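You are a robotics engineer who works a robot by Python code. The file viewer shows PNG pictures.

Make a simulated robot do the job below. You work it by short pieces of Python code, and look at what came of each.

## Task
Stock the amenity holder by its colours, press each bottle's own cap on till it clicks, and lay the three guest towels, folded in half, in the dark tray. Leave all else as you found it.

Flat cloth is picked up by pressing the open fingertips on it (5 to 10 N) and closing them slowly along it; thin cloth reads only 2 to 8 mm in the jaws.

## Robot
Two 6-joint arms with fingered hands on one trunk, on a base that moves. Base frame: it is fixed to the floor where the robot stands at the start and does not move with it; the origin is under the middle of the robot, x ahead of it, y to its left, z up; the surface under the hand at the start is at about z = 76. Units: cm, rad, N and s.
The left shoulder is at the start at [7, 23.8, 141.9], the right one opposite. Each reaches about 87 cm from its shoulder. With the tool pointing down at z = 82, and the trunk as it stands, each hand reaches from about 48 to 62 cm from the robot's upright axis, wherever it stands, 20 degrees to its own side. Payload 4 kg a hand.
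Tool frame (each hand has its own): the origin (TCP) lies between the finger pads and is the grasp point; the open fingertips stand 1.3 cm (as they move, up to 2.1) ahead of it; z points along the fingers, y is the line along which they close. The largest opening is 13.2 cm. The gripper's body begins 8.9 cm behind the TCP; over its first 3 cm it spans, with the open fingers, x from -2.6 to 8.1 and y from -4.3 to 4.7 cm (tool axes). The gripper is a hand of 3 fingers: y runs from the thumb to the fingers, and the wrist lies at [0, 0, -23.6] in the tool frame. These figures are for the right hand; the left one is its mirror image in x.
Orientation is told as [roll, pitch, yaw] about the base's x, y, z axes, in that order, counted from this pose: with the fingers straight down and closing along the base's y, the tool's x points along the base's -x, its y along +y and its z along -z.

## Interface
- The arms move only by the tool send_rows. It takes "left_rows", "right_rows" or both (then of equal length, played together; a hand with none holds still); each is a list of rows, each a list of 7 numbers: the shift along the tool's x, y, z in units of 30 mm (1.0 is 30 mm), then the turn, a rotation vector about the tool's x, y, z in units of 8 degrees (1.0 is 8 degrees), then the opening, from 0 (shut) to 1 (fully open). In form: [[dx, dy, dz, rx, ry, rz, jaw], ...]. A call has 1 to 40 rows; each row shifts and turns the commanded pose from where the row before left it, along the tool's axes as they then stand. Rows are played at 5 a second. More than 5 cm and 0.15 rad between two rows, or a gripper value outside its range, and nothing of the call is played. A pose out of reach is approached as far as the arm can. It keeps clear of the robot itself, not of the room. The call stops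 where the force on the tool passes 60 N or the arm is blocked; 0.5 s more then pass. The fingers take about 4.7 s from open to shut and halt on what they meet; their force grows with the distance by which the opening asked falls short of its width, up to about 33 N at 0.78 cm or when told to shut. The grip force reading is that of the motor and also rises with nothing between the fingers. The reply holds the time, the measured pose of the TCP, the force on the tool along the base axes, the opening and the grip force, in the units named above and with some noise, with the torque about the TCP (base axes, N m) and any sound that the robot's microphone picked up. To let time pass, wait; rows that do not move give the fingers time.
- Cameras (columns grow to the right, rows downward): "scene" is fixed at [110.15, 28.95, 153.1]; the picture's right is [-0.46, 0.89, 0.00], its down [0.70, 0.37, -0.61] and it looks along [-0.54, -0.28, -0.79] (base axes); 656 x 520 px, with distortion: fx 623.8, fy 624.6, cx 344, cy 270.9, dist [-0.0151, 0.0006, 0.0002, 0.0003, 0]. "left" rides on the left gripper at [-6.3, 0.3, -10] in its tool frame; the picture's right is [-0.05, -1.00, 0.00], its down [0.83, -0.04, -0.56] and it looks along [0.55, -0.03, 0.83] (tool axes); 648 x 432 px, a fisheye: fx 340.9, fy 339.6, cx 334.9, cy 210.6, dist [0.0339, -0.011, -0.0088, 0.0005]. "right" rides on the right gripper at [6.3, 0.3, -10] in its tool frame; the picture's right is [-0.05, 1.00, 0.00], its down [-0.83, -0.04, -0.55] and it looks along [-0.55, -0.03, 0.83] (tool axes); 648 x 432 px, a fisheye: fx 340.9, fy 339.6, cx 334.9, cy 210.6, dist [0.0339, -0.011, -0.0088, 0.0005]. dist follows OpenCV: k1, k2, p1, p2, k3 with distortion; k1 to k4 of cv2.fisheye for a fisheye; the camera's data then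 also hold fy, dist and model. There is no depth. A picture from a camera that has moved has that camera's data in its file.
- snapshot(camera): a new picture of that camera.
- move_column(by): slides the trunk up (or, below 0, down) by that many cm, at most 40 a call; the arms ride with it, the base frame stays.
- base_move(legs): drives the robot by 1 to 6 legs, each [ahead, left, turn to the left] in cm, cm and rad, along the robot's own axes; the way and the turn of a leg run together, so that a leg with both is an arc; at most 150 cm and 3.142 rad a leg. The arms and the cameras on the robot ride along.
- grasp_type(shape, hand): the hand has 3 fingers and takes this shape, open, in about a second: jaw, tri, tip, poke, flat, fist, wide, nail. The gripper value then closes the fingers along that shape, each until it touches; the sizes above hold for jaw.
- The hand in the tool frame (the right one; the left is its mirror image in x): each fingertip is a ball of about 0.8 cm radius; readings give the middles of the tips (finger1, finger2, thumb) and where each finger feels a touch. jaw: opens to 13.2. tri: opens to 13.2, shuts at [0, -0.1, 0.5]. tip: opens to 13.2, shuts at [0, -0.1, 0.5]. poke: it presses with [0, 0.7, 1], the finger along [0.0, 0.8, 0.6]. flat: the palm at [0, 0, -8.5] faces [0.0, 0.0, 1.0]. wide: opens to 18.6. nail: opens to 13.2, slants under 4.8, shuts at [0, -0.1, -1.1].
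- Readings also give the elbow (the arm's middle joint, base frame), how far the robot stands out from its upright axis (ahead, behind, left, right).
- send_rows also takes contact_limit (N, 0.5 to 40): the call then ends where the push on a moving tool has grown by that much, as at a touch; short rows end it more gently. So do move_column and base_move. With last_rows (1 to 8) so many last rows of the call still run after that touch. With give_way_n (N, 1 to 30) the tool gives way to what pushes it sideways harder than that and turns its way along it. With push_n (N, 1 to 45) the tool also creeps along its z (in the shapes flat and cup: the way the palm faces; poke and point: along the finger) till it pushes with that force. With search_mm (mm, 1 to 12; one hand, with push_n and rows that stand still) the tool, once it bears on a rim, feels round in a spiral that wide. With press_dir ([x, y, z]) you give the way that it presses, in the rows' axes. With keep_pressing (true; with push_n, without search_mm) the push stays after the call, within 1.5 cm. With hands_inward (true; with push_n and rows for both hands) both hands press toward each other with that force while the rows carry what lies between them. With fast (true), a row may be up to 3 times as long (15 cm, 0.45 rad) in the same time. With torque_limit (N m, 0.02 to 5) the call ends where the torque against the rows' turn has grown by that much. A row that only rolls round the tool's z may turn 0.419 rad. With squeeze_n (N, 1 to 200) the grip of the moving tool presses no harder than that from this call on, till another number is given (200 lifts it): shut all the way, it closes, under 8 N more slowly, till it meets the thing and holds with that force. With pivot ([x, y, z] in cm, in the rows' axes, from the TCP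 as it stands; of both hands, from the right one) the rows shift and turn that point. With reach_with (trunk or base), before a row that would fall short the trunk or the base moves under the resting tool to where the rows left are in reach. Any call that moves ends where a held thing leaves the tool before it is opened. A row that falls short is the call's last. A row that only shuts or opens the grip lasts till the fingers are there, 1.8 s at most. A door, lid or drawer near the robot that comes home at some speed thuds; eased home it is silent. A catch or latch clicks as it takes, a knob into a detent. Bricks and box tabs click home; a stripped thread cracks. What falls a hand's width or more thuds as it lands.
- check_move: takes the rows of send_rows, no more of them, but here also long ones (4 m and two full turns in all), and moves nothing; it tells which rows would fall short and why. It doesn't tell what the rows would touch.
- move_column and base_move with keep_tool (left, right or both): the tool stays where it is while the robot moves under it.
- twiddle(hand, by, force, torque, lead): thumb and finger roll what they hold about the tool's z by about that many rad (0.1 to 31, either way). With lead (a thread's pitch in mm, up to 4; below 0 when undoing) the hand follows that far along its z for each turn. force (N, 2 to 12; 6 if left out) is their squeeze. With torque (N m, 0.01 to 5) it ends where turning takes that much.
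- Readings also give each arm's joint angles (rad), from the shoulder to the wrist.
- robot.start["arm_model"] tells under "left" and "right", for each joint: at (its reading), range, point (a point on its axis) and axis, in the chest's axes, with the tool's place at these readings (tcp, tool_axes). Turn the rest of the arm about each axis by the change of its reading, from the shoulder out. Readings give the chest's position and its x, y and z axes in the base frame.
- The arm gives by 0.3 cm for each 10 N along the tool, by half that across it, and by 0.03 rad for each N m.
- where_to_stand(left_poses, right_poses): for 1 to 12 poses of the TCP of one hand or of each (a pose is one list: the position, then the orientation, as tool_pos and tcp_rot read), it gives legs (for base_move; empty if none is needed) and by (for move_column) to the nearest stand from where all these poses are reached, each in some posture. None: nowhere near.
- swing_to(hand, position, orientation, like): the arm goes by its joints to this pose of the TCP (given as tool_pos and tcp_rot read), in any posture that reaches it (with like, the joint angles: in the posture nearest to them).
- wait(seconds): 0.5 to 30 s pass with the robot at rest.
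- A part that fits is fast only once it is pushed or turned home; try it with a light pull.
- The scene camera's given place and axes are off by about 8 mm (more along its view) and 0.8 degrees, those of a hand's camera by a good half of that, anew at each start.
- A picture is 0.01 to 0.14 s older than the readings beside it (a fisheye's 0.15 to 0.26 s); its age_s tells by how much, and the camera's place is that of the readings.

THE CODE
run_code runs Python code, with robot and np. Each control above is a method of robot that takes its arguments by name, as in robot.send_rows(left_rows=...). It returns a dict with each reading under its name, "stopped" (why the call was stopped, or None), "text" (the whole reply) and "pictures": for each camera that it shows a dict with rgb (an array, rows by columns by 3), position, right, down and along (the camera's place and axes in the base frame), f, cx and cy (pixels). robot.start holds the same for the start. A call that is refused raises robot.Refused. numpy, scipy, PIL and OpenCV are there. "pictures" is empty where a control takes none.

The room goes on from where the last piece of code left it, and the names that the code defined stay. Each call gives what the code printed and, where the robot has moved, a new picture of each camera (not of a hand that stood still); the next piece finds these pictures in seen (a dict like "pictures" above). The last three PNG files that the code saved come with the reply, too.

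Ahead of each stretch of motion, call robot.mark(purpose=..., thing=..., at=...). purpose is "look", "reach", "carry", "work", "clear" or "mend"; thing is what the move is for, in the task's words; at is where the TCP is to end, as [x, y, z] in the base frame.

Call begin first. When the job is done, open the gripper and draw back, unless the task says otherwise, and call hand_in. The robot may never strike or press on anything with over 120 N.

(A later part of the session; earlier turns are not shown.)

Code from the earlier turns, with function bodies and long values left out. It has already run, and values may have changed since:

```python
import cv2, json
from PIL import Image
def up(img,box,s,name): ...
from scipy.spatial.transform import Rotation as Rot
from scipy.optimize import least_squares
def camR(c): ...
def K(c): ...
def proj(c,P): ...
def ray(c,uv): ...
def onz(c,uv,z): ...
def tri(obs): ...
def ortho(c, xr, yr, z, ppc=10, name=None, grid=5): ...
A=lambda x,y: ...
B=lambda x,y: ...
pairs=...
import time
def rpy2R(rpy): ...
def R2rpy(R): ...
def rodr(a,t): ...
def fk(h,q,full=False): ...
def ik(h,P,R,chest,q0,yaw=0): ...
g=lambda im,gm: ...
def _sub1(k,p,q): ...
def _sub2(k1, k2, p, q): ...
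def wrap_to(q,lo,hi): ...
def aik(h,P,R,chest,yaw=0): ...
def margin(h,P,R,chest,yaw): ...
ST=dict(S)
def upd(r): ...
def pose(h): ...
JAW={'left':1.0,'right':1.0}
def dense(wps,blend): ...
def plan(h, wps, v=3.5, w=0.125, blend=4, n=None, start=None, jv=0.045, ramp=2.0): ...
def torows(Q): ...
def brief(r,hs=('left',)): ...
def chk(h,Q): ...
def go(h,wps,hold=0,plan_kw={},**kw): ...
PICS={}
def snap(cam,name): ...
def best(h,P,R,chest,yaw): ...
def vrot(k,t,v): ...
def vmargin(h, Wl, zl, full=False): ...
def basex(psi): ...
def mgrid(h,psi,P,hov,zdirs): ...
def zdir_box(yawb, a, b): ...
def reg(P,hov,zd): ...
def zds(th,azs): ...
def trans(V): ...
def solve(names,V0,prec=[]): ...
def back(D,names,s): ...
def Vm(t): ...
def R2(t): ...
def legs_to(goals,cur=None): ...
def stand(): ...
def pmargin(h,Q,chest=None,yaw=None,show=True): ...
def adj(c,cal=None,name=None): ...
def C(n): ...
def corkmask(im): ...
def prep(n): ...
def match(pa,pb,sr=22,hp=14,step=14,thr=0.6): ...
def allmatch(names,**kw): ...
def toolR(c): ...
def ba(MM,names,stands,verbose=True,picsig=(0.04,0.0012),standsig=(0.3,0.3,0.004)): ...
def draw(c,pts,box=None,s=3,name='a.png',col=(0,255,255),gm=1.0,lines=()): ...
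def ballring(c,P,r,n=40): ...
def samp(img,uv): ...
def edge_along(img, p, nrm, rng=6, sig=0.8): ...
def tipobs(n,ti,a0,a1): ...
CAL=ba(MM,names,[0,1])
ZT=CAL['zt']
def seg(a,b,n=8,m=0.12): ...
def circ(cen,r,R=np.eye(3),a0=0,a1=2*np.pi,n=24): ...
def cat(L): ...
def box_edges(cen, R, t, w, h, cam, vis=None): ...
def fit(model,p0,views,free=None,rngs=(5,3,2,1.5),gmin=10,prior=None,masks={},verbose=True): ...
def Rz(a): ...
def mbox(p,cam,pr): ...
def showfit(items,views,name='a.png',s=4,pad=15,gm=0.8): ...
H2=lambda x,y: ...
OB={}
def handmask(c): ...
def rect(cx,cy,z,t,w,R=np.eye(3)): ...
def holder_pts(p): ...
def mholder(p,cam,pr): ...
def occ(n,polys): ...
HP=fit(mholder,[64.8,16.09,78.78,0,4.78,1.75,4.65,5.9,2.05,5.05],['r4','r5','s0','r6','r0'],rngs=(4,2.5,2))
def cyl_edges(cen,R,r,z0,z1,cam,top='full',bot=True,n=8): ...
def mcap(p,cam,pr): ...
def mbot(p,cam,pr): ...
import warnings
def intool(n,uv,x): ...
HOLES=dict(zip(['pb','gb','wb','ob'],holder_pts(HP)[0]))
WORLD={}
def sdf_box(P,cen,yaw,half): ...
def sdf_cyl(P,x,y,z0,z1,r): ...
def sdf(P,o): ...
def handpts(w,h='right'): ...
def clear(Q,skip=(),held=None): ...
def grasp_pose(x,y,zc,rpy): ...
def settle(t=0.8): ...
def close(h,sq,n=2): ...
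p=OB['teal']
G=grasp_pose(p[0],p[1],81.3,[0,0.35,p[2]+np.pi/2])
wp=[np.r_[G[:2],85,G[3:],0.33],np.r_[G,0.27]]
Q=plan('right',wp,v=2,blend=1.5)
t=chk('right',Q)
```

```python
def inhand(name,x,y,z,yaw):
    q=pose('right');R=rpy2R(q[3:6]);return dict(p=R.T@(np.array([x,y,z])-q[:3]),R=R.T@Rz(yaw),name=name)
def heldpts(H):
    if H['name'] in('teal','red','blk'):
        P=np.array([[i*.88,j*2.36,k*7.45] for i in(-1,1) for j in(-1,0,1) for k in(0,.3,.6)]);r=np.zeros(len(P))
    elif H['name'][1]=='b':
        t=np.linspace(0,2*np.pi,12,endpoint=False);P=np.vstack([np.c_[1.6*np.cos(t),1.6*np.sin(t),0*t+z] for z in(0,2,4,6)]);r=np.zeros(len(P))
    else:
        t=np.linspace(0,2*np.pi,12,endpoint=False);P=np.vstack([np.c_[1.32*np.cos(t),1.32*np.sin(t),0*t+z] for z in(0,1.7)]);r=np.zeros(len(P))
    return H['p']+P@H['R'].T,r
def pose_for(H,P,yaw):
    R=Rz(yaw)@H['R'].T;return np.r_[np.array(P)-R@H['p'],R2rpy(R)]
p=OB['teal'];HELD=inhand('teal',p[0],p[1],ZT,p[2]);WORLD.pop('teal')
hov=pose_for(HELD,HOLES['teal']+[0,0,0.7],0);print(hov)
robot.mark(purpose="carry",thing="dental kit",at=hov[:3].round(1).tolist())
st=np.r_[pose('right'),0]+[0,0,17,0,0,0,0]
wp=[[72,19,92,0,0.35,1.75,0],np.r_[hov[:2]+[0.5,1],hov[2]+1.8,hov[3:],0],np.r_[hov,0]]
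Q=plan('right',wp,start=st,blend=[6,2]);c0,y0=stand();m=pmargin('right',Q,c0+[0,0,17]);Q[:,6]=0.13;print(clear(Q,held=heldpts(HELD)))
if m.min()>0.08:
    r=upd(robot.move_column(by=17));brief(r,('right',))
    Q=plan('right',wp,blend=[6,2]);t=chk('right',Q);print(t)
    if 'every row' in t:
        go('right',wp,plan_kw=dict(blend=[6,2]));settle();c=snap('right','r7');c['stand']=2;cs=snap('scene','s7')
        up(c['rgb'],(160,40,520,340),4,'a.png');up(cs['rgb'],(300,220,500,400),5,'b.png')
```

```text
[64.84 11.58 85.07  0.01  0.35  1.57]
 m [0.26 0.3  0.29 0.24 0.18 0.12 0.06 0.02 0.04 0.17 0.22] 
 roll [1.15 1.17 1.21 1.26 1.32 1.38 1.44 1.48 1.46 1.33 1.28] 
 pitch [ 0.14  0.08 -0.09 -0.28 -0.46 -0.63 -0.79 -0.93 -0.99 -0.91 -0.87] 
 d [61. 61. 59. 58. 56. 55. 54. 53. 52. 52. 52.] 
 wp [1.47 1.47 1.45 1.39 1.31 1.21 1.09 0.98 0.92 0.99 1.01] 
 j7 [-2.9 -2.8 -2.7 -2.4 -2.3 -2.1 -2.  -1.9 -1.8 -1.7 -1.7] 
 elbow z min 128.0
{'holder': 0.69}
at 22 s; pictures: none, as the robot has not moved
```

```python
st=np.r_[pose('right'),0]+[0,0,18,0,0,0,0]
wp=[[72,21,91.5,0,0.35,1.8,0],np.r_[hov[:2]+[0.3,1.5],hov[2]+1.2,hov[3:],0],np.r_[hov,0]]
Q=plan('right',wp,start=st,blend=[6,2]);c0,y0=stand();m=pmargin('right',Q,c0+[0,0,18]);Q[:,6]=0.13;cl=clear(Q,held=heldpts(HELD));print(cl)
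if m.min()>0.1:
    r=upd(robot.move_column(by=18));brief(r,('right',))
    Q=plan('right',wp,blend=[6,2]);t=chk('right',Q);print(t)
    if 'every row' in t:
        go('right',wp,plan_kw=dict(blend=[6,2]));settle();c=snap('right','r7');c['stand']=2;cs=snap('scene','s7')
        up(c['rgb'],(160,40,520,340),4,'a.png');up(cs['rgb'],(300,220,500,400),5,'b.png')
```

```text
m [0.26 0.29 0.32 0.3  0.29 0.29 0.28 0.26 0.25 0.25 0.28 0.3 ] 
 roll [1.15 1.16 1.18 1.2  1.21 1.21 1.22 1.24 1.25 1.25 1.22 1.2 ] 
 pitch [ 0.14  0.09 -0.03 -0.17 -0.27 -0.37 -0.47 -0.57 -0.67 -0.76 -0.79 -0.8 ] 
 d [61. 61. 60. 59. 57. 56. 55. 54. 53. 53. 52. 53.] 
 wp [1.47 1.47 1.46 1.43 1.4  1.37 1.32 1.25 1.18 1.11 1.08 1.07] 
 j7 [-2.9 -2.8 -2.7 -2.5 -2.4 -2.2 -2.1 -2.  -1.9 -1.8 -1.8 -1.8] 
 elbow z min 129.0
{'holder': 0.69}
right pos [83.6, 26.19, 99.62] rot [0.005, 0.347, 2.213] F [0.1, -0.1, -0.3] T [-0.01, 0.01, -0.01] w 1.43 gf 5.9
  t 24.5 stopped: None | base [3.21, -0.38, 1.57] chest [3.49, -0.03, 141.36] | 
every row is in reach
right fingertips at the last pose, as now bent (base frame): [[63.3, 10.2, 85.0], [63.4, 12.5, 84.2], [66.4, 11.4, 84.7]]
right pos [64.94, 11.48, 85.04] rot [-0.005, 0.349, 1.571] F [-0.1, -0.3, -0.4] T [0.01, -0.02, 0.01] w 1.41 gf 5.7
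  t 27.2 stopped: None | base [3.21, -0.38, 1.57] chest [3.45, -0.12, 141.36] | right joints allow a turn about the tool's z of: [4.712, -1.222]
at 27 s; pictures: scene, right, left, a.png, b.png
```

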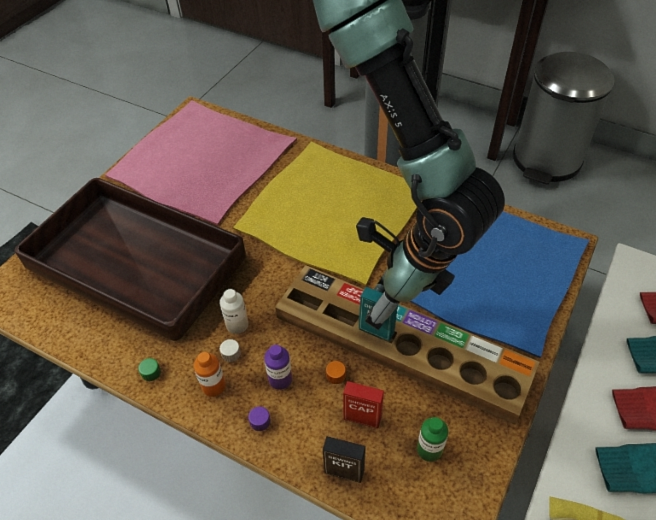

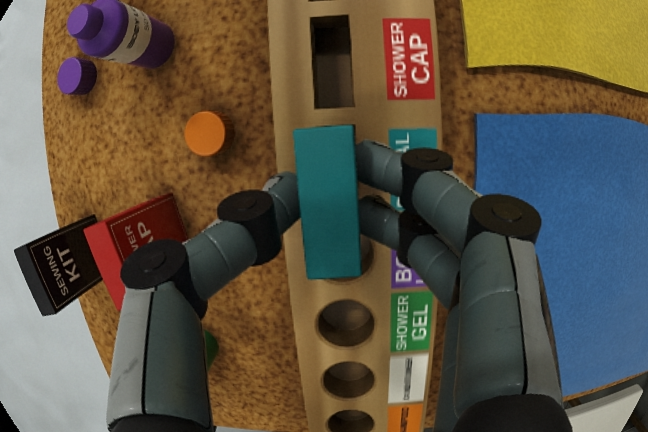

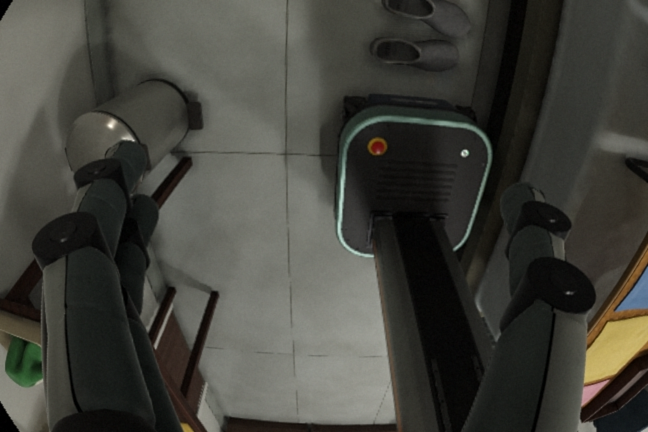

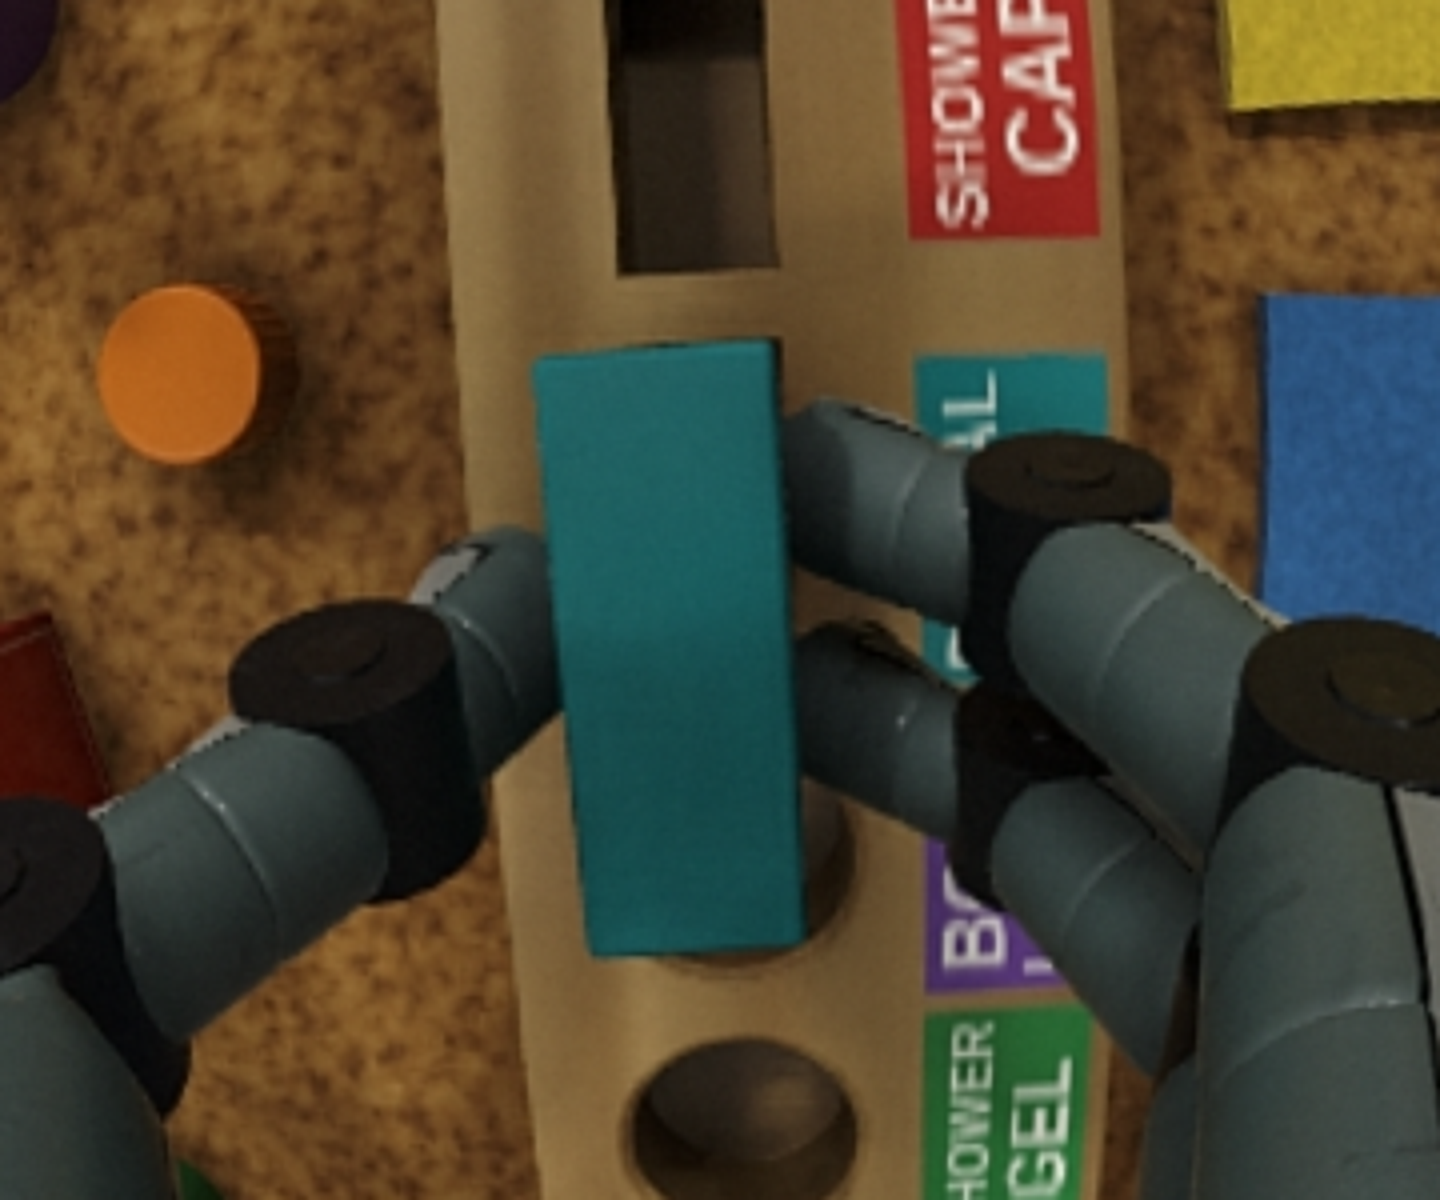

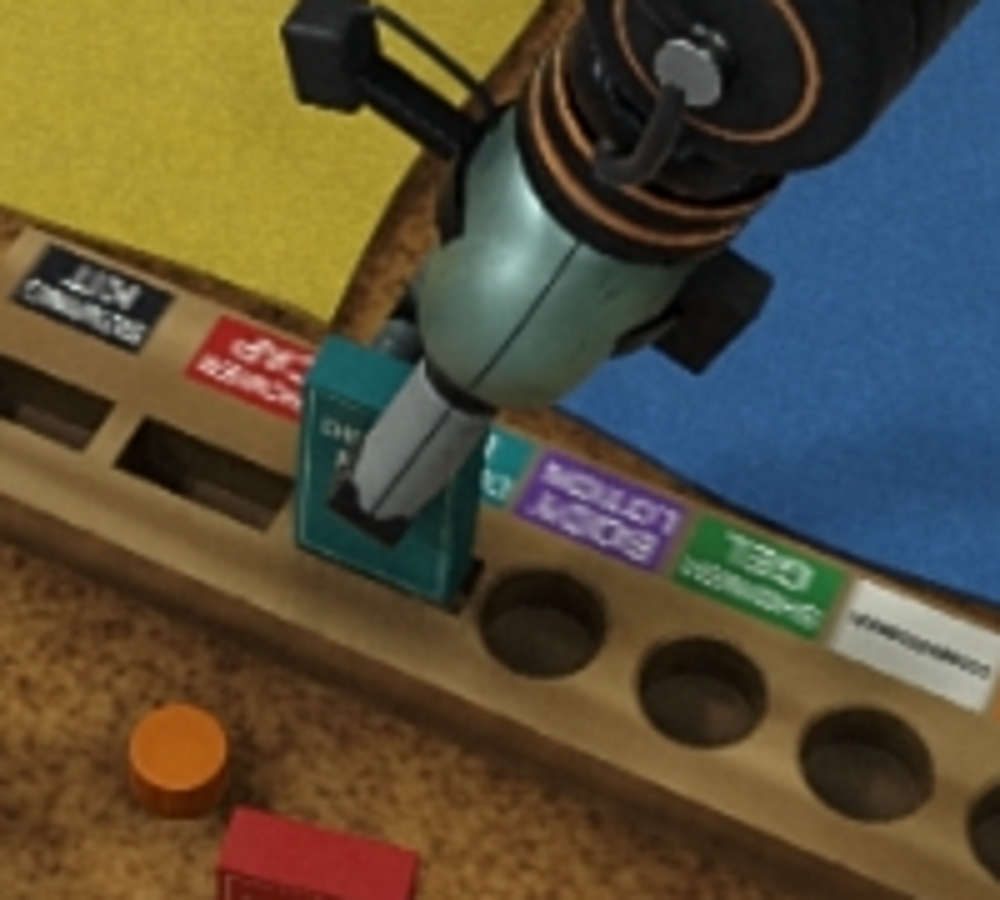

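```python
REF={}
def setrefs(ns):
    for n in ns: REF[n]=prep(n)
setrefs(['s0','r0','r4','r5','r6','r2'])
def localize(n,sr=8,sig=(0.3,0.004),verbose=True):
    CAL['pic'].pop(n,None)
    for it in range(2):
        pn=prep(n);UV=[];PP=[]
        for k,pr in REF.items():
            m=match(pr,pn,sr=sr if it==0 else 4,thr=0.55)
            if m is not None and len(m[0])>=5: PP.append(onz(pr[0],m[0],ZT));UV.append(m[1])
        if not PP: print('no match');return
        PP=np.vstack(PP);UV=np.vstack(UV)
        def res(x):
            cal=dict(CAL,pic={n:x});d=(onz(adj(PICS[n],cal,n),UV,ZT)-PP)[:,:2]
            return np.r_[d.ravel()/0.03*min(1,np.sqrt(40/len(d))),x[:3]/sig[0],x[3:]/sig[1]]
        s=least_squares(res,np.zeros(6),loss='soft_l1');CAL['pic'][n]=s.x
    c=PICS[n];c0=adj(c);e=s.x;tp=tool_of(c)[0]
    Re=Rot.from_rotvec(e[3:]).as_matrix();off=c0['position']+e[:3]+Re@(tp-c0['position'])-tp
    c['off']=off
    if verbose: print(n,'loc n',len(PP),'cam',e[:3],np.degrees(e[3:]),'tcp off',off,'rms %.3f'%(np.sqrt(np.mean((onz(C(n),UV,ZT)-PP)**2))))
    return off
# nominal mount from the first picture
_R=rpy2R(PICS['r0']['tr']);MOUNT=np.mean([toolR(PICS[n]).T@(PICS[n]['position']-PICS[n]['tp']) for n in ('r0','r1','r2','r3','r4','r5','r6','r7')],0)
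MR=toolR(PICS['r0']).T@camR(PICS['r0']).T
print(MOUNT,[ (toolR(PICS[n]).T@(PICS[n]['position']-PICS[n]['tp'])).round(2).tolist() for n in ('r0','r4','r6','r7')])
def tool_of(c):
    R=camR(c).T@MR.T;return np.array(c['position'])-R@MOUNT,R
def true_tool(n):
    c=PICS[n];tp,R=tool_of(c);e=CAL['pic'].get(n,np.zeros(6));return tp+c.get('off',0),Rot.from_rotvec(e[3:]).as_matrix()@R
localize('r7')
def mbox6(p,cam,pr):
    Rp=Rot.from_rotvec(pr[3:6]).as_matrix();_,vis=box_edges(pr[:3],Rp,1.76,4.72,7.45,cam)
    return box_edges(p[:3],Rot.from_rotvec(p[3:6]).as_matrix(),1.76,4.72,7.45,cam,vis)[0]
def held_now(n):
    tp,R=true_tool(n);return np.r_[tp+R@HELD['p'],Rot.from_matrix(R@HELD['R']).as_rotvec()]
p0=held_now('r7');print(p0)
occ('s7',[[(366,316),(385,290),(400,280),(402,302),(378,331)]])
pf=fit(mbox6,p0,['r7','s7'],rngs=(3,2,1.5),prior=[.3,.3,.1,.03,.03,.03])
showfit([(mbox6,pf),(lambda p,c,pr:rect(*HOLES['teal'],2.04,5.04),pf),(lambda p,c,pr:rect(*HOLES['red'],2.04,5.04),pf)],['r7','s7'],'a.png',s=5)
print(HOLES['teal'],np.degrees(pf[3:]))
```

```text
[  6.33   0.36 -10.01] [[6.33, 0.23, -10.02], [6.33, 0.4, -10.0], [6.29, 0.43, -9.99], [6.34, 0.39, -10.0]]
r7 loc n 221 cam [0.   0.06 0.04] [ 0.09 -0.02  0.08] tcp off [0.   0.08 0.05] rms 0.030
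[64.95 11.44 79.63  0.   -0.01  0.01]
[65.385, 11.378, 79.578, 0.006, -0.069, 0.015] n [30, 49] med res 0.36
[64.82 11.43 78.92] [ 0.32 -3.96  0.84]
at 27 s; pictures: a.png
```

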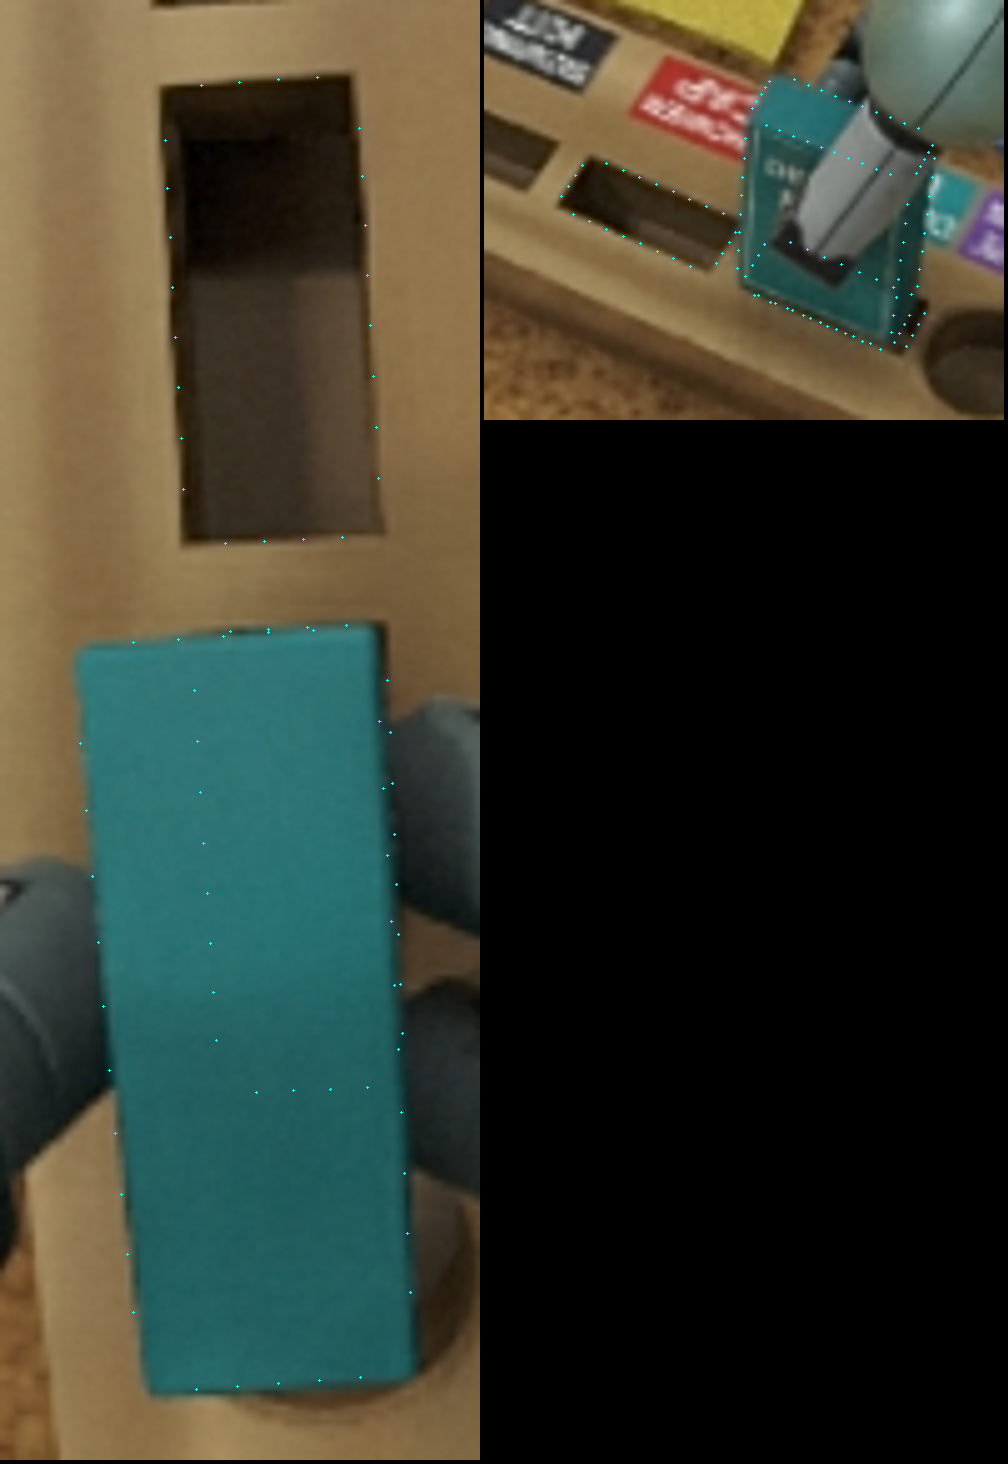

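```python
pf2=fit(mbox6,pf,['r7','s7'],rngs=(2,1.5,1.2),prior=[1,1,.1,.1,.1,.1])
print(np.degrees(pf2[3:]))
def mfront(p,cam,pr):
    R=Rot.from_rotvec(p[3:6]).as_matrix();V=lambda i,j,k:p[:3]+R@[i*.88,j*2.36,k*7.45]
    return cat([seg(V(*a),V(*b),12,0) for a,b in [((1,-1,0),(1,1,0)),((1,-1,0),(1,-1,1)),((1,1,0),(-1,1,0)),((-1,1,0),(-1,1,1)),((1,-1,1),(-1,-1,1)),((-1,-1,1),(-1,1,1))]])
showfit([(mfront,pf2)],['s7'],'a.png',s=14,pad=8)
print(fit(mbot,OB['gb'],['s7'],free=[0,1],rngs=(2,1.5)),fit(mbot,OB['gb'],['s0'],free=[0,1],rngs=(2,1.5)))
print(ST['right_fingertips'],ST['right_touch'])
```

```text
[65.403, 11.366, 79.582, 0.004, -0.072, 0.017] n [30, 49] med res 0.20
[ 0.21 -4.13  1.  ]
[76.459, 24.525, 1.57, 5.8, 0.77, 7.889] n [47] med res 0.28
[76.447, 24.537, 1.57, 5.8, 0.77, 7.889] n [46] med res 0.24
[76.46 24.52  1.57  5.8   0.77  7.89] [76.45 24.54  1.57  5.8   0.77  7.89]
[[1.22, 1.5, 0.51], [-1.19, 1.55, 0.48], [0.05, -1.58, 0.41]] [[1.18, 0.95, 0.43], [-1.18, 0.86, 0.59], [0.05, -0.86, 0.45]]
at 27 s; pictures: a.png
```

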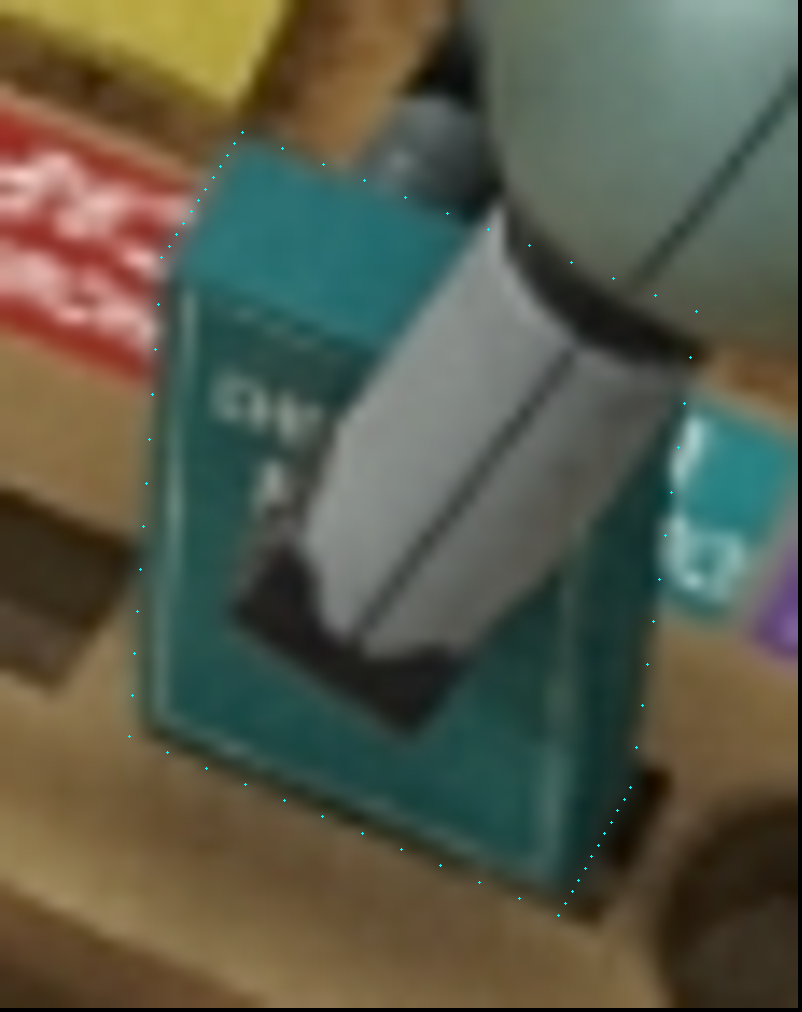

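```python
def chan(n,f):
    c=dict(C(n));x=c['rgb'].astype(np.float32);v=np.clip(f(x[...,0],x[...,1],x[...,2]),0,255).astype(np.uint8);c['raw']=c['rgb'];c['rgb']=np.dstack([v,v,v]);return c
ft=lambda r,g_,b:np.clip((g_+b)/2-r,0,40)*4
cs7=chan('s7',ft);cs0=chan('s0',ft)
print('check on s0',fit(mbox,OB['teal'],[cs0],free=[0,1,2],rngs=(2,1.5)),OB['teal'])
pf3=fit(mbox6,(pf2+p0)/2,['r7',cs7],rngs=(3,2,1.5),prior=[1,1,.05,.1,.1,.1]);print(np.degrees(pf3[3:]))
showfit([(mfront,pf3)],['s7',cs7],'a.png',s=12,pad=8)
pf4=fit(mbox6,p0,['r7'],rngs=(4,2,1.5),prior=[1,1,.05,.1,.1,.1]);print(np.degrees(pf4[3:]))
for q in (p0,pf2,pf3,pf4): print('top centre',q[:3]+Rot.from_rotvec(q[3:]).apply([0,0,7.45]))
```

```text
[83.714, 26.087, 0.678, 1.758, 4.731, 7.457] n [57] med res 0.42
check on s0 [83.71 26.09  0.68  1.76  4.73  7.46] [83.67 26.03  0.64  1.76  4.73  7.46]
[65.078, 11.484, 79.583, 0.02, -0.028, 0.023] n [30, 47] med res 0.51
[ 1.12 -1.63  1.32]
[63.38, 11.498, 79.969, 0.027, 0.201, 0.023] n [36] med res 0.29
[ 1.53 11.51  1.3 ]
top centre [64.87 11.42 87.08]
top centre [64.87 11.33 87.01]
top centre [64.87 11.34 87.03]
top centre [64.87 11.32 87.27]
at 27 s; pictures: a.png
```

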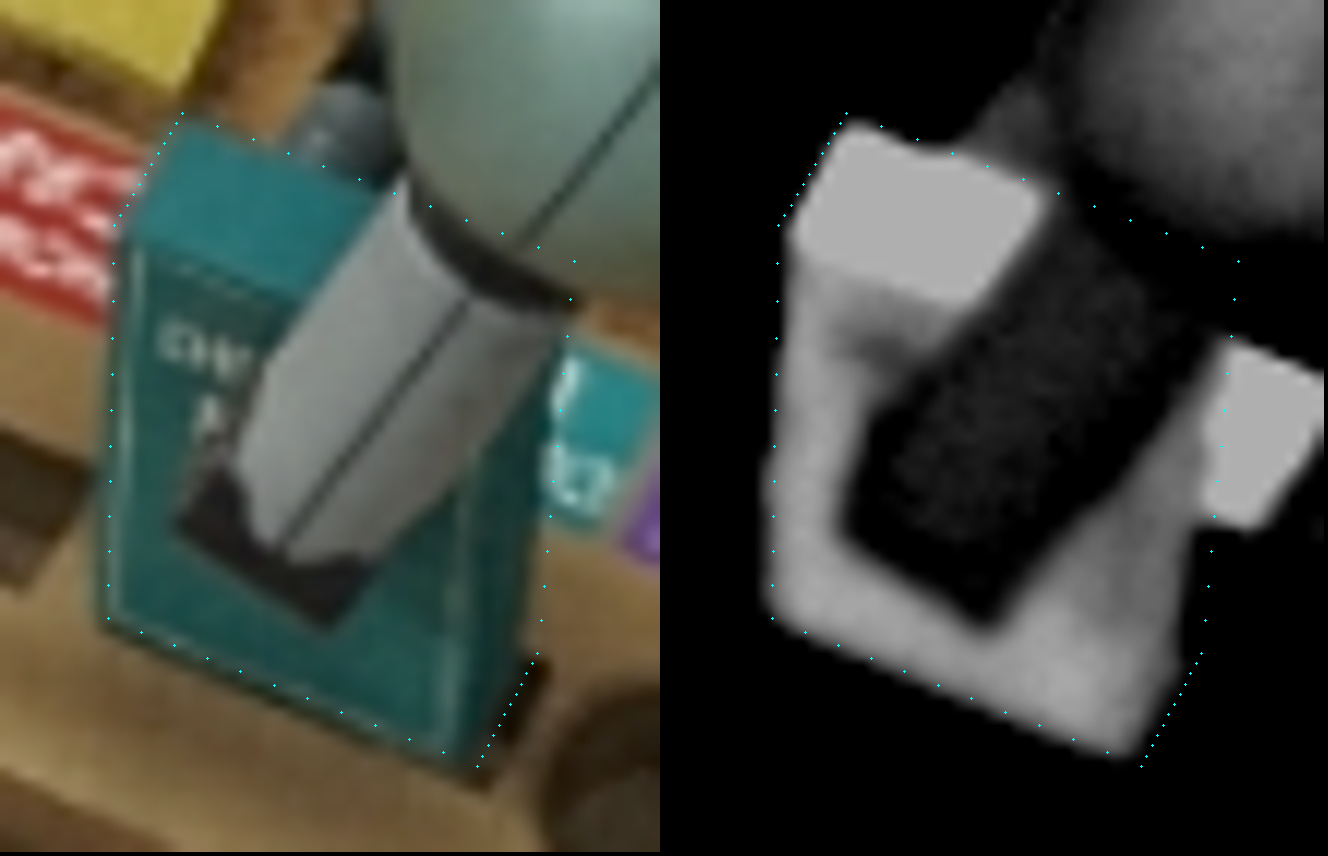

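```python
def facetex(c,cen,R,side=1,ppc=20):
    ys=np.arange(-2.8,2.8,1/ppc);zs=np.arange(7.9,-0.5,-1/ppc);Z,Y=np.meshgrid(zs,ys,indexing='ij')
    P=np.array(cen)+np.stack([np.full(Y.size,side*.88),Y.ravel()*side,Z.ravel()],1)@R.T
    return samp(c['rgb'],proj(c,P).reshape(*Y.shape,2)),Y,Z
def boxpose_top(top,rx,ry,yaw):
    R=Rot.from_rotvec([rx,ry,0]).as_matrix()@Rz(yaw);return np.array(top)-R@[0,0,7.45],R
p=OB['red'];Tr,Y,Z=facetex(C('r6'),[p[0],p[1],ZT],Rz(p[2]))
p=OB['teal'];T0,Y,Z=facetex(C('s0'),[p[0],p[1],ZT],Rz(p[2]))
top=np.array([64.87,11.33,87.03]);ims=[Tr,T0]
for ry in (-1,-2,-3,-4):
    cen,R=boxpose_top(top,0.004,np.radians(ry),0.017);ims.append(facetex(C('s7'),cen,R)[0]);print(ry,cen)
def ridge(T):
    G=T.mean(-1);col=G[(Z[:,0]>0.8)&(Z[:,0]<2.2)].mean(0);row=G[:,np.abs(Y[0])<1.6].mean(1)
    def pk(v,x,lo,hi):
        d=cv2.GaussianBlur(v[None].astype(np.float32),(0,0),1.0)[0]-cv2.GaussianBlur(v[None].astype(np.float32),(0,0),5)[0];k=np.where((x>lo)&(x<hi))[0];return round(float(x[k[d[k].argmax()]]),2)
    return pk(col,Y[0],-2.35,-1.6),pk(col,Y[0],1.6,2.35),pk(row,Z[:,0],0.0,0.9)
for T in ims: print(ridge(T))
im=np.hstack(ims).clip(0,255).astype(np.uint8);im=cv2.resize(g(im,0.7),None,fx=2,fy=2,interpolation=cv2.INTER_CUBIC)
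for i in range(len(ims)): cv2.rectangle(im,(int((i*112+8.8)*2),int(9*2)),(int((i*112+103.2)*2),int(158*2)),(255,255,0),1)
Image.fromarray(im).save('a.png')
```

```text
-1 [65.   11.36 79.58]
-2 [65.13 11.36 79.58]
-3 [65.26 11.36 79.59]
-4 [65.39 11.36 79.6 ]
(-2.05, 2.05, 0.25)
(-2.05, 2.1, 0.15)
(-2.2, 2.05, 0.0)
(-2.15, 2.1, 0.15)
(-2.1, 2.1, 0.35)
(-2.05, 2.15, 0.5)
at 27 s; pictures: a.png
```

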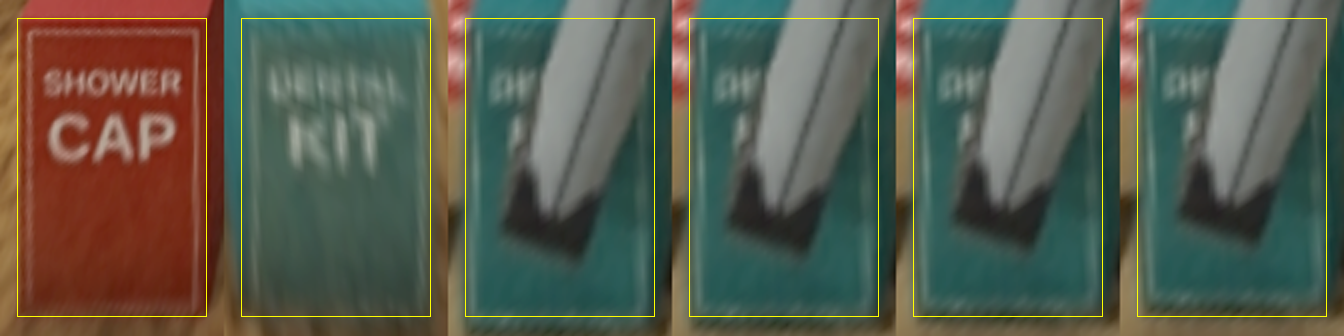

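```python
def moved(q,cen,R,cen2,R2_):
    D=R2_@R.T;return np.r_[np.array(cen2)+D@(q[:3]-cen),R2rpy(D@rpy2R(q[3:6]))]
def camtool(n):
    tp,R=tool_of(PICS[n]);return np.r_[tp,R2rpy(R)]
cen,R=boxpose_top(top,0.004,np.radians(-2.6),0.017)
q0=(camtool('r7')+pose('right'))/2;print(camtool('r7'),pose('right'))
a=moved(q0,cen,R,HOLES['teal']+[0,0,0.45],np.eye(3));b=a.copy();b[2]-=3.1
Q=plan('right',[np.r_[a,0],np.r_[b,0]],v=0.5,blend=0.2,start=np.r_[q0,0],ramp=1);print(Q[:,:6].round(3))
robot.mark(purpose="carry",thing="dental kit",at=b[:3].round(1).tolist())
r=go('right',[np.r_[a,0],np.r_[b,0]],plan_kw=dict(v=0.5,w=0.03,blend=0.2,start=np.r_[q0,0],ramp=1),contact_limit=4)
print('foot z',cen[2]+pose('right')[2]-q0[2])
settle();cs=snap('scene','s8');up(cs['rgb'],(300,220,500,400),5,'b.png')
```

```text
[64.91 11.5  85.04 -0.01  0.35  1.57] [64.94 11.48 85.04 -0.01  0.35  1.57]
[[64.93 11.49 85.04 -0.01  0.35  1.57]
 [64.82 11.56 84.84  0.03  0.35  1.57]
 [64.78 11.58 84.36  0.04  0.35  1.57]
 [64.78 11.58 83.88  0.04  0.35  1.57]
 [64.78 11.58 83.4   0.04  0.35  1.57]
 [64.78 11.58 82.92  0.04  0.35  1.57]
 [64.78 11.58 82.44  0.04  0.35  1.57]
 [64.78 11.58 81.97  0.04  0.35  1.57]
 [64.78 11.58 81.72  0.04  0.35  1.57]]
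right pos [64.8, 11.53, 82.22] rot [0.044, 0.351, 1.567] F [-0.1, -0.1, -0.5] T [-0.03, 0.01, 0.01] w 1.43 gf 6.0
  t 29.6 stopped: stopped in row 9 (right hand): the force on the tool changed by as much as was asked; the commanded pose now lies on the row's line, as far along as the tool got | base [3.22, -0.38, 1.57] chest [3.46, -0.12, 141.36] | right joints allow a turn about the tool's z of: [4.887, -1.047] / stopped in row 9 (right hand): the force on the tool changed by as much as was asked; the commanded pose now lies on the row's line, as far along as the tool got
foot z 76.77016321287086
at 30 s; pictures: scene, right, b.png
```

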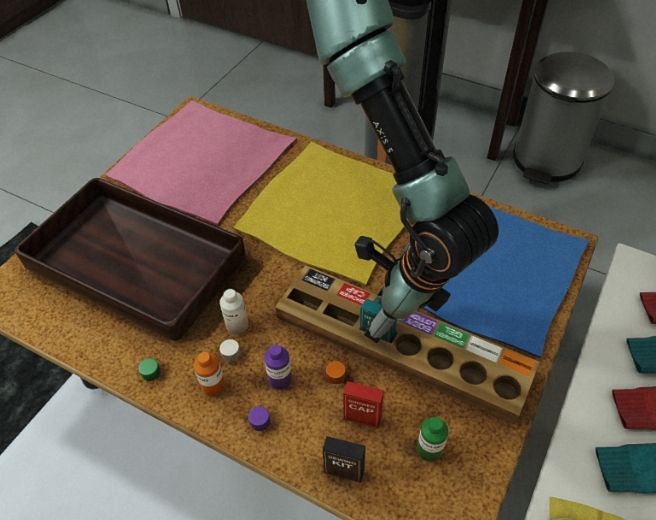

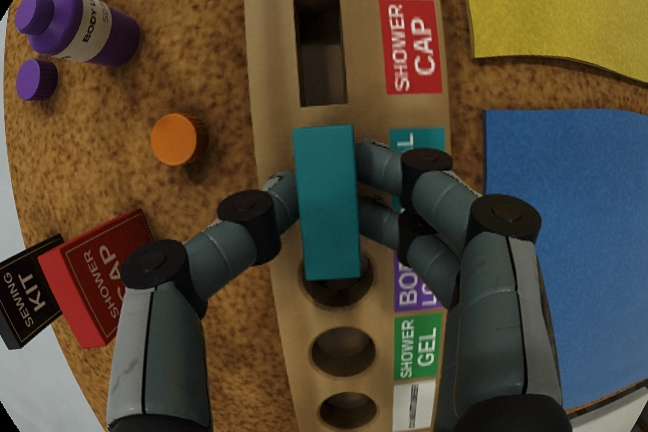

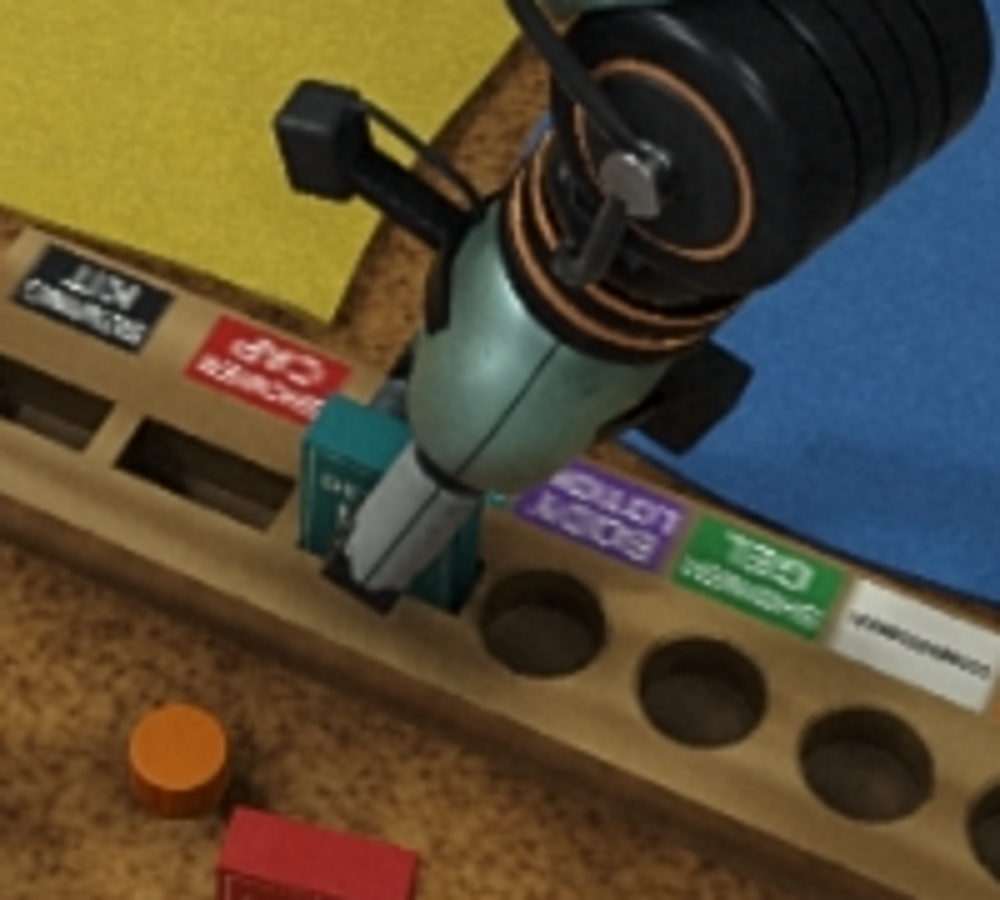

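```python
WORLD['teal']=('box',*HOLES['teal'][:2],76.7,0)
p=OB['gb']
for pit,yw in [(0.2,2.4),(0.2,2.55),(0.25,2.5),(0.25,2.6)]:
    G=grasp_pose(p[0],p[1],80.7,[0,pit,yw]);Pq=grasp_pose(*HOLES['gb'][:2],81.2,[0,pit,1.7])
    print(pit,yw);pmargin('right',[G,G+[0,0,4,0,0,0],Pq+[0,0,3.3,0,0,0],Pq]);print(clear([np.r_[G,0.38]],skip=['gb']))
```

```text
0.2 2.4
 m [0.11 0.34 0.41 0.55] 
 roll [0.87 0.98 1.09 0.95] 
 pitch [ 0.08 -0.12 -0.52 -0.4 ] 
 d [63. 60. 53. 55.] 
 wp [1.06 1.14 1.15 1.18] 
 j7 [-3.1 -3.  -1.9 -2. ] 
 elbow z min 121.0
{}
0.2 2.55
 m [0.16 0.39 0.41 0.55] 
 roll [0.88 1.   1.09 0.95] 
 pitch [ 0.01 -0.18 -0.52 -0.4 ] 
 d [62. 60. 53. 55.] 
 wp [1.03 1.1  1.15 1.18] 
 j7 [ 3.1 -3.1 -1.9 -2. ] 
 elbow z min 121.0
{'red': 2.33}
0.25 2.5
 m [0.17 0.4  0.45 0.58] 
 roll [0.86 0.98 1.05 0.92] 
 pitch [ 0.02 -0.15 -0.45 -0.34] 
 d [62. 60. 54. 56.] 
 wp [1.06 1.13 1.24 1.26] 
 j7 [-3.1 -3.  -1.9 -2. ] 
 elbow z min 120.7
{}
0.25 2.6
 m [0.21 0.45 0.45 0.58] 
 roll [0.87 0.99 1.05 0.92] 
 pitch [-0.03 -0.2  -0.45 -0.34] 
 d [61. 59. 54. 56.] 
 wp [1.03 1.1  1.24 1.26] 
 j7 [ 3.1 -3.  -1.9 -2. ] 
 elbow z min 120.8
{'red': 2.3}
at 30 s; pictures: none, as the robot has not moved
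```

```python
def fullm(q,chest,yaw,h='right'):
    m=pmargin(h,[q],chest,yaw,show=False)[0]
    s=[o for o in aik(h,q[:3],rpy2R(q[3:6]),np.array(chest,float),yaw) if o[1][5]<0 and o[1][1]<1.57]
    return min(m,3.0-abs(s[0][1][6])) if s else min(m,-0.01)
c0,y0=stand()
for cz in [141.4,139.5,138,136.5,135]:
    for pit in [0,0.1,0.2,0.3]:
        ch_=[c0[0],c0[1],cz]
        a=max((min(fullm(grasp_pose(p[0],p[1],80.7+dz,[0,pit,yw]),ch_,y0) for dz in(0,4)),yw) for yw in np.arange(0.6,2.5,0.2))
        b=max((min(fullm(grasp_pose(*HOLES['gb'][:2],81.2+dz,[0,pit,yw]),ch_,y0) for dz in(0,3.3)),yw) for yw in np.arange(1.0,2.3,0.2))
        print(cz,pit,np.round(a,2),np.round(b,2))
```

```text
141.4 0 [-0.03  1.8 ] [0.24 2.2 ]
141.4 0.1 [-0.03  2.  ] [0.33 1.4 ]
141.4 0.2 [0.02 2.2 ] [0.42 1.4 ]
141.4 0.3 [0.03 2.2 ] [0.5 1.4]
139.5 0 [0.08 1.8 ] [-0.07  2.2 ]
139.5 0.1 [0.08 2.  ] [0.19 1.2 ]
139.5 0.2 [0.12 2.2 ] [0.32 1.4 ]
139.5 0.3 [0.14 2.2 ] [0.42 1.4 ]
138 0 [0.16 1.8 ] [-0.13  2.2 ]
138 0.1 [0.16 2.  ] [-0.07  1.2 ]
138 0.2 [0.17 2.2 ] [0.22 1.2 ]
138 0.3 [0.22 2.2 ] [0.35 1.4 ]
136.5 0 [0.24 1.8 ] [-0.17  2.2 ]
136.5 0.1 [0.24 2.  ] [-0.13  1.2 ]
136.5 0.2 [0.22 2.  ] [0.05 1.2 ]
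136.5 0.3 [0.27 2.2 ] [0.27 1.2 ]
135 0 [0.23 2.  ] [-0.22  2.2 ]
135 0.1 [0.28 2.  ] [-0.17  1.4 ]
135 0.2 [0.3 2. ] [-0.11  1.2 ]
135 0.3 [0.31 2.2 ] [0.16 1.2 ]
at 30 s; pictures: none, as the robot has not moved
```

```python
def safe(h,wps,skip=(),held=None,minm=0.08,minc=0.25,wj=None,show=False,**pk):
    Q=plan(h,wps,**pk);m=pmargin(h,Q,show=show);Qc=Q.copy()
    Qd=np.vstack([Qc,(Qc[1:]+Qc[:-1])/2])
    if wj is not None: Qd[:,6]=wj/13.2
    cl=clear(Qd,skip,held);t=chk(h,Q).split('\n')[0]
    ok=m[1:].min()>minm and (not cl or min(cl.values())>minc) and 'every row' in t
    print('rows',len(Q)-1,'margin %.2f'%m.min(),cl,t,'OK' if ok else 'NOT OK');return ok
def release(h,j):
    r=upd(robot.send_rows(**{h+'_rows':[[0,0,0,0,0,0,j]]}));JAW[h]=j;brief(r,(h,));return r
p=OB['gb'];G=grasp_pose(p[0],p[1],80.7,[0,0.2,2.0]);q=pose('right')
up1=np.r_[q[:2]+[0,0.6],87.5,q[3:],0.33]
wp=[up1,[72,21,88.5,0,0.25,1.85,0.42],np.r_[G[:2],88,G[3:],0.42],np.r_[G[:2],G[2]+3.1,G[3:],0.38]]
pk=dict(blend=[1.5,4,2.5])
if safe('right',wp,start=np.r_[q,0.28],**pk):
    robot.mark(purpose="clear",thing="dental kit",at=up1[:3].round(1).tolist())
    release('right',0.28)
    robot.mark(purpose="reach",thing="green shower gel bottle",at=G[:3].round(1).tolist())
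    go('right',wp,plan_kw=pk)
    settle();c=snap('right','r9');c['stand']=2;localize('r9')
    print(fit(mbot,OB['gb'],['r9'],free=[0,1],rngs=(3,2,1.5)),G)
    showfit([(mbot,OB['gb'])],['r9'],'a.png',s=5,pad=40)
```

```text
rows 10 margin 0.13 {'teal': 0.93, 'gb': 1.37, 'holder': 1.73} every row is in reach OK
right pos [64.79, 11.54, 82.23] rot [0.044, 0.351, 1.569] F [-0.1, -0.2, -0.2] T [0.01, -0.01, 0.01] w 3.52 gf 0.2
  t 30.9 stopped: None | base [3.21, -0.38, 1.57] chest [3.43, -0.12, 141.36] | right joints allow a turn about the tool's z of: [4.887, -1.047]
right pos [76.39, 24.69, 84.24] rot [0.003, 0.199, 2.0] F [0.2, 0.0, -0.1] T [-0.02, 0.04, 0.0] w 4.97 gf 0.0
  t 33.5 stopped: None | base [3.21, -0.38, 1.57] chest [3.45, -0.08, 141.36] | right joints allow a turn about the tool's z of: [5.585, -0.175]
r9 loc n 160 cam [-0.02  0.09  0.07] [-0.12  0.13  0.09] tcp off [-0.06  0.07  0.06] rms 0.019
[76.466, 24.496, 1.57, 5.8, 0.77, 7.889] n [42] med res 0.64
[76.47 24.5   1.57  5.8   0.77  7.89] [76.41 24.62 81.16  0.    0.2   2.  ]
at 33 s; pictures: scene, right, a.png
```

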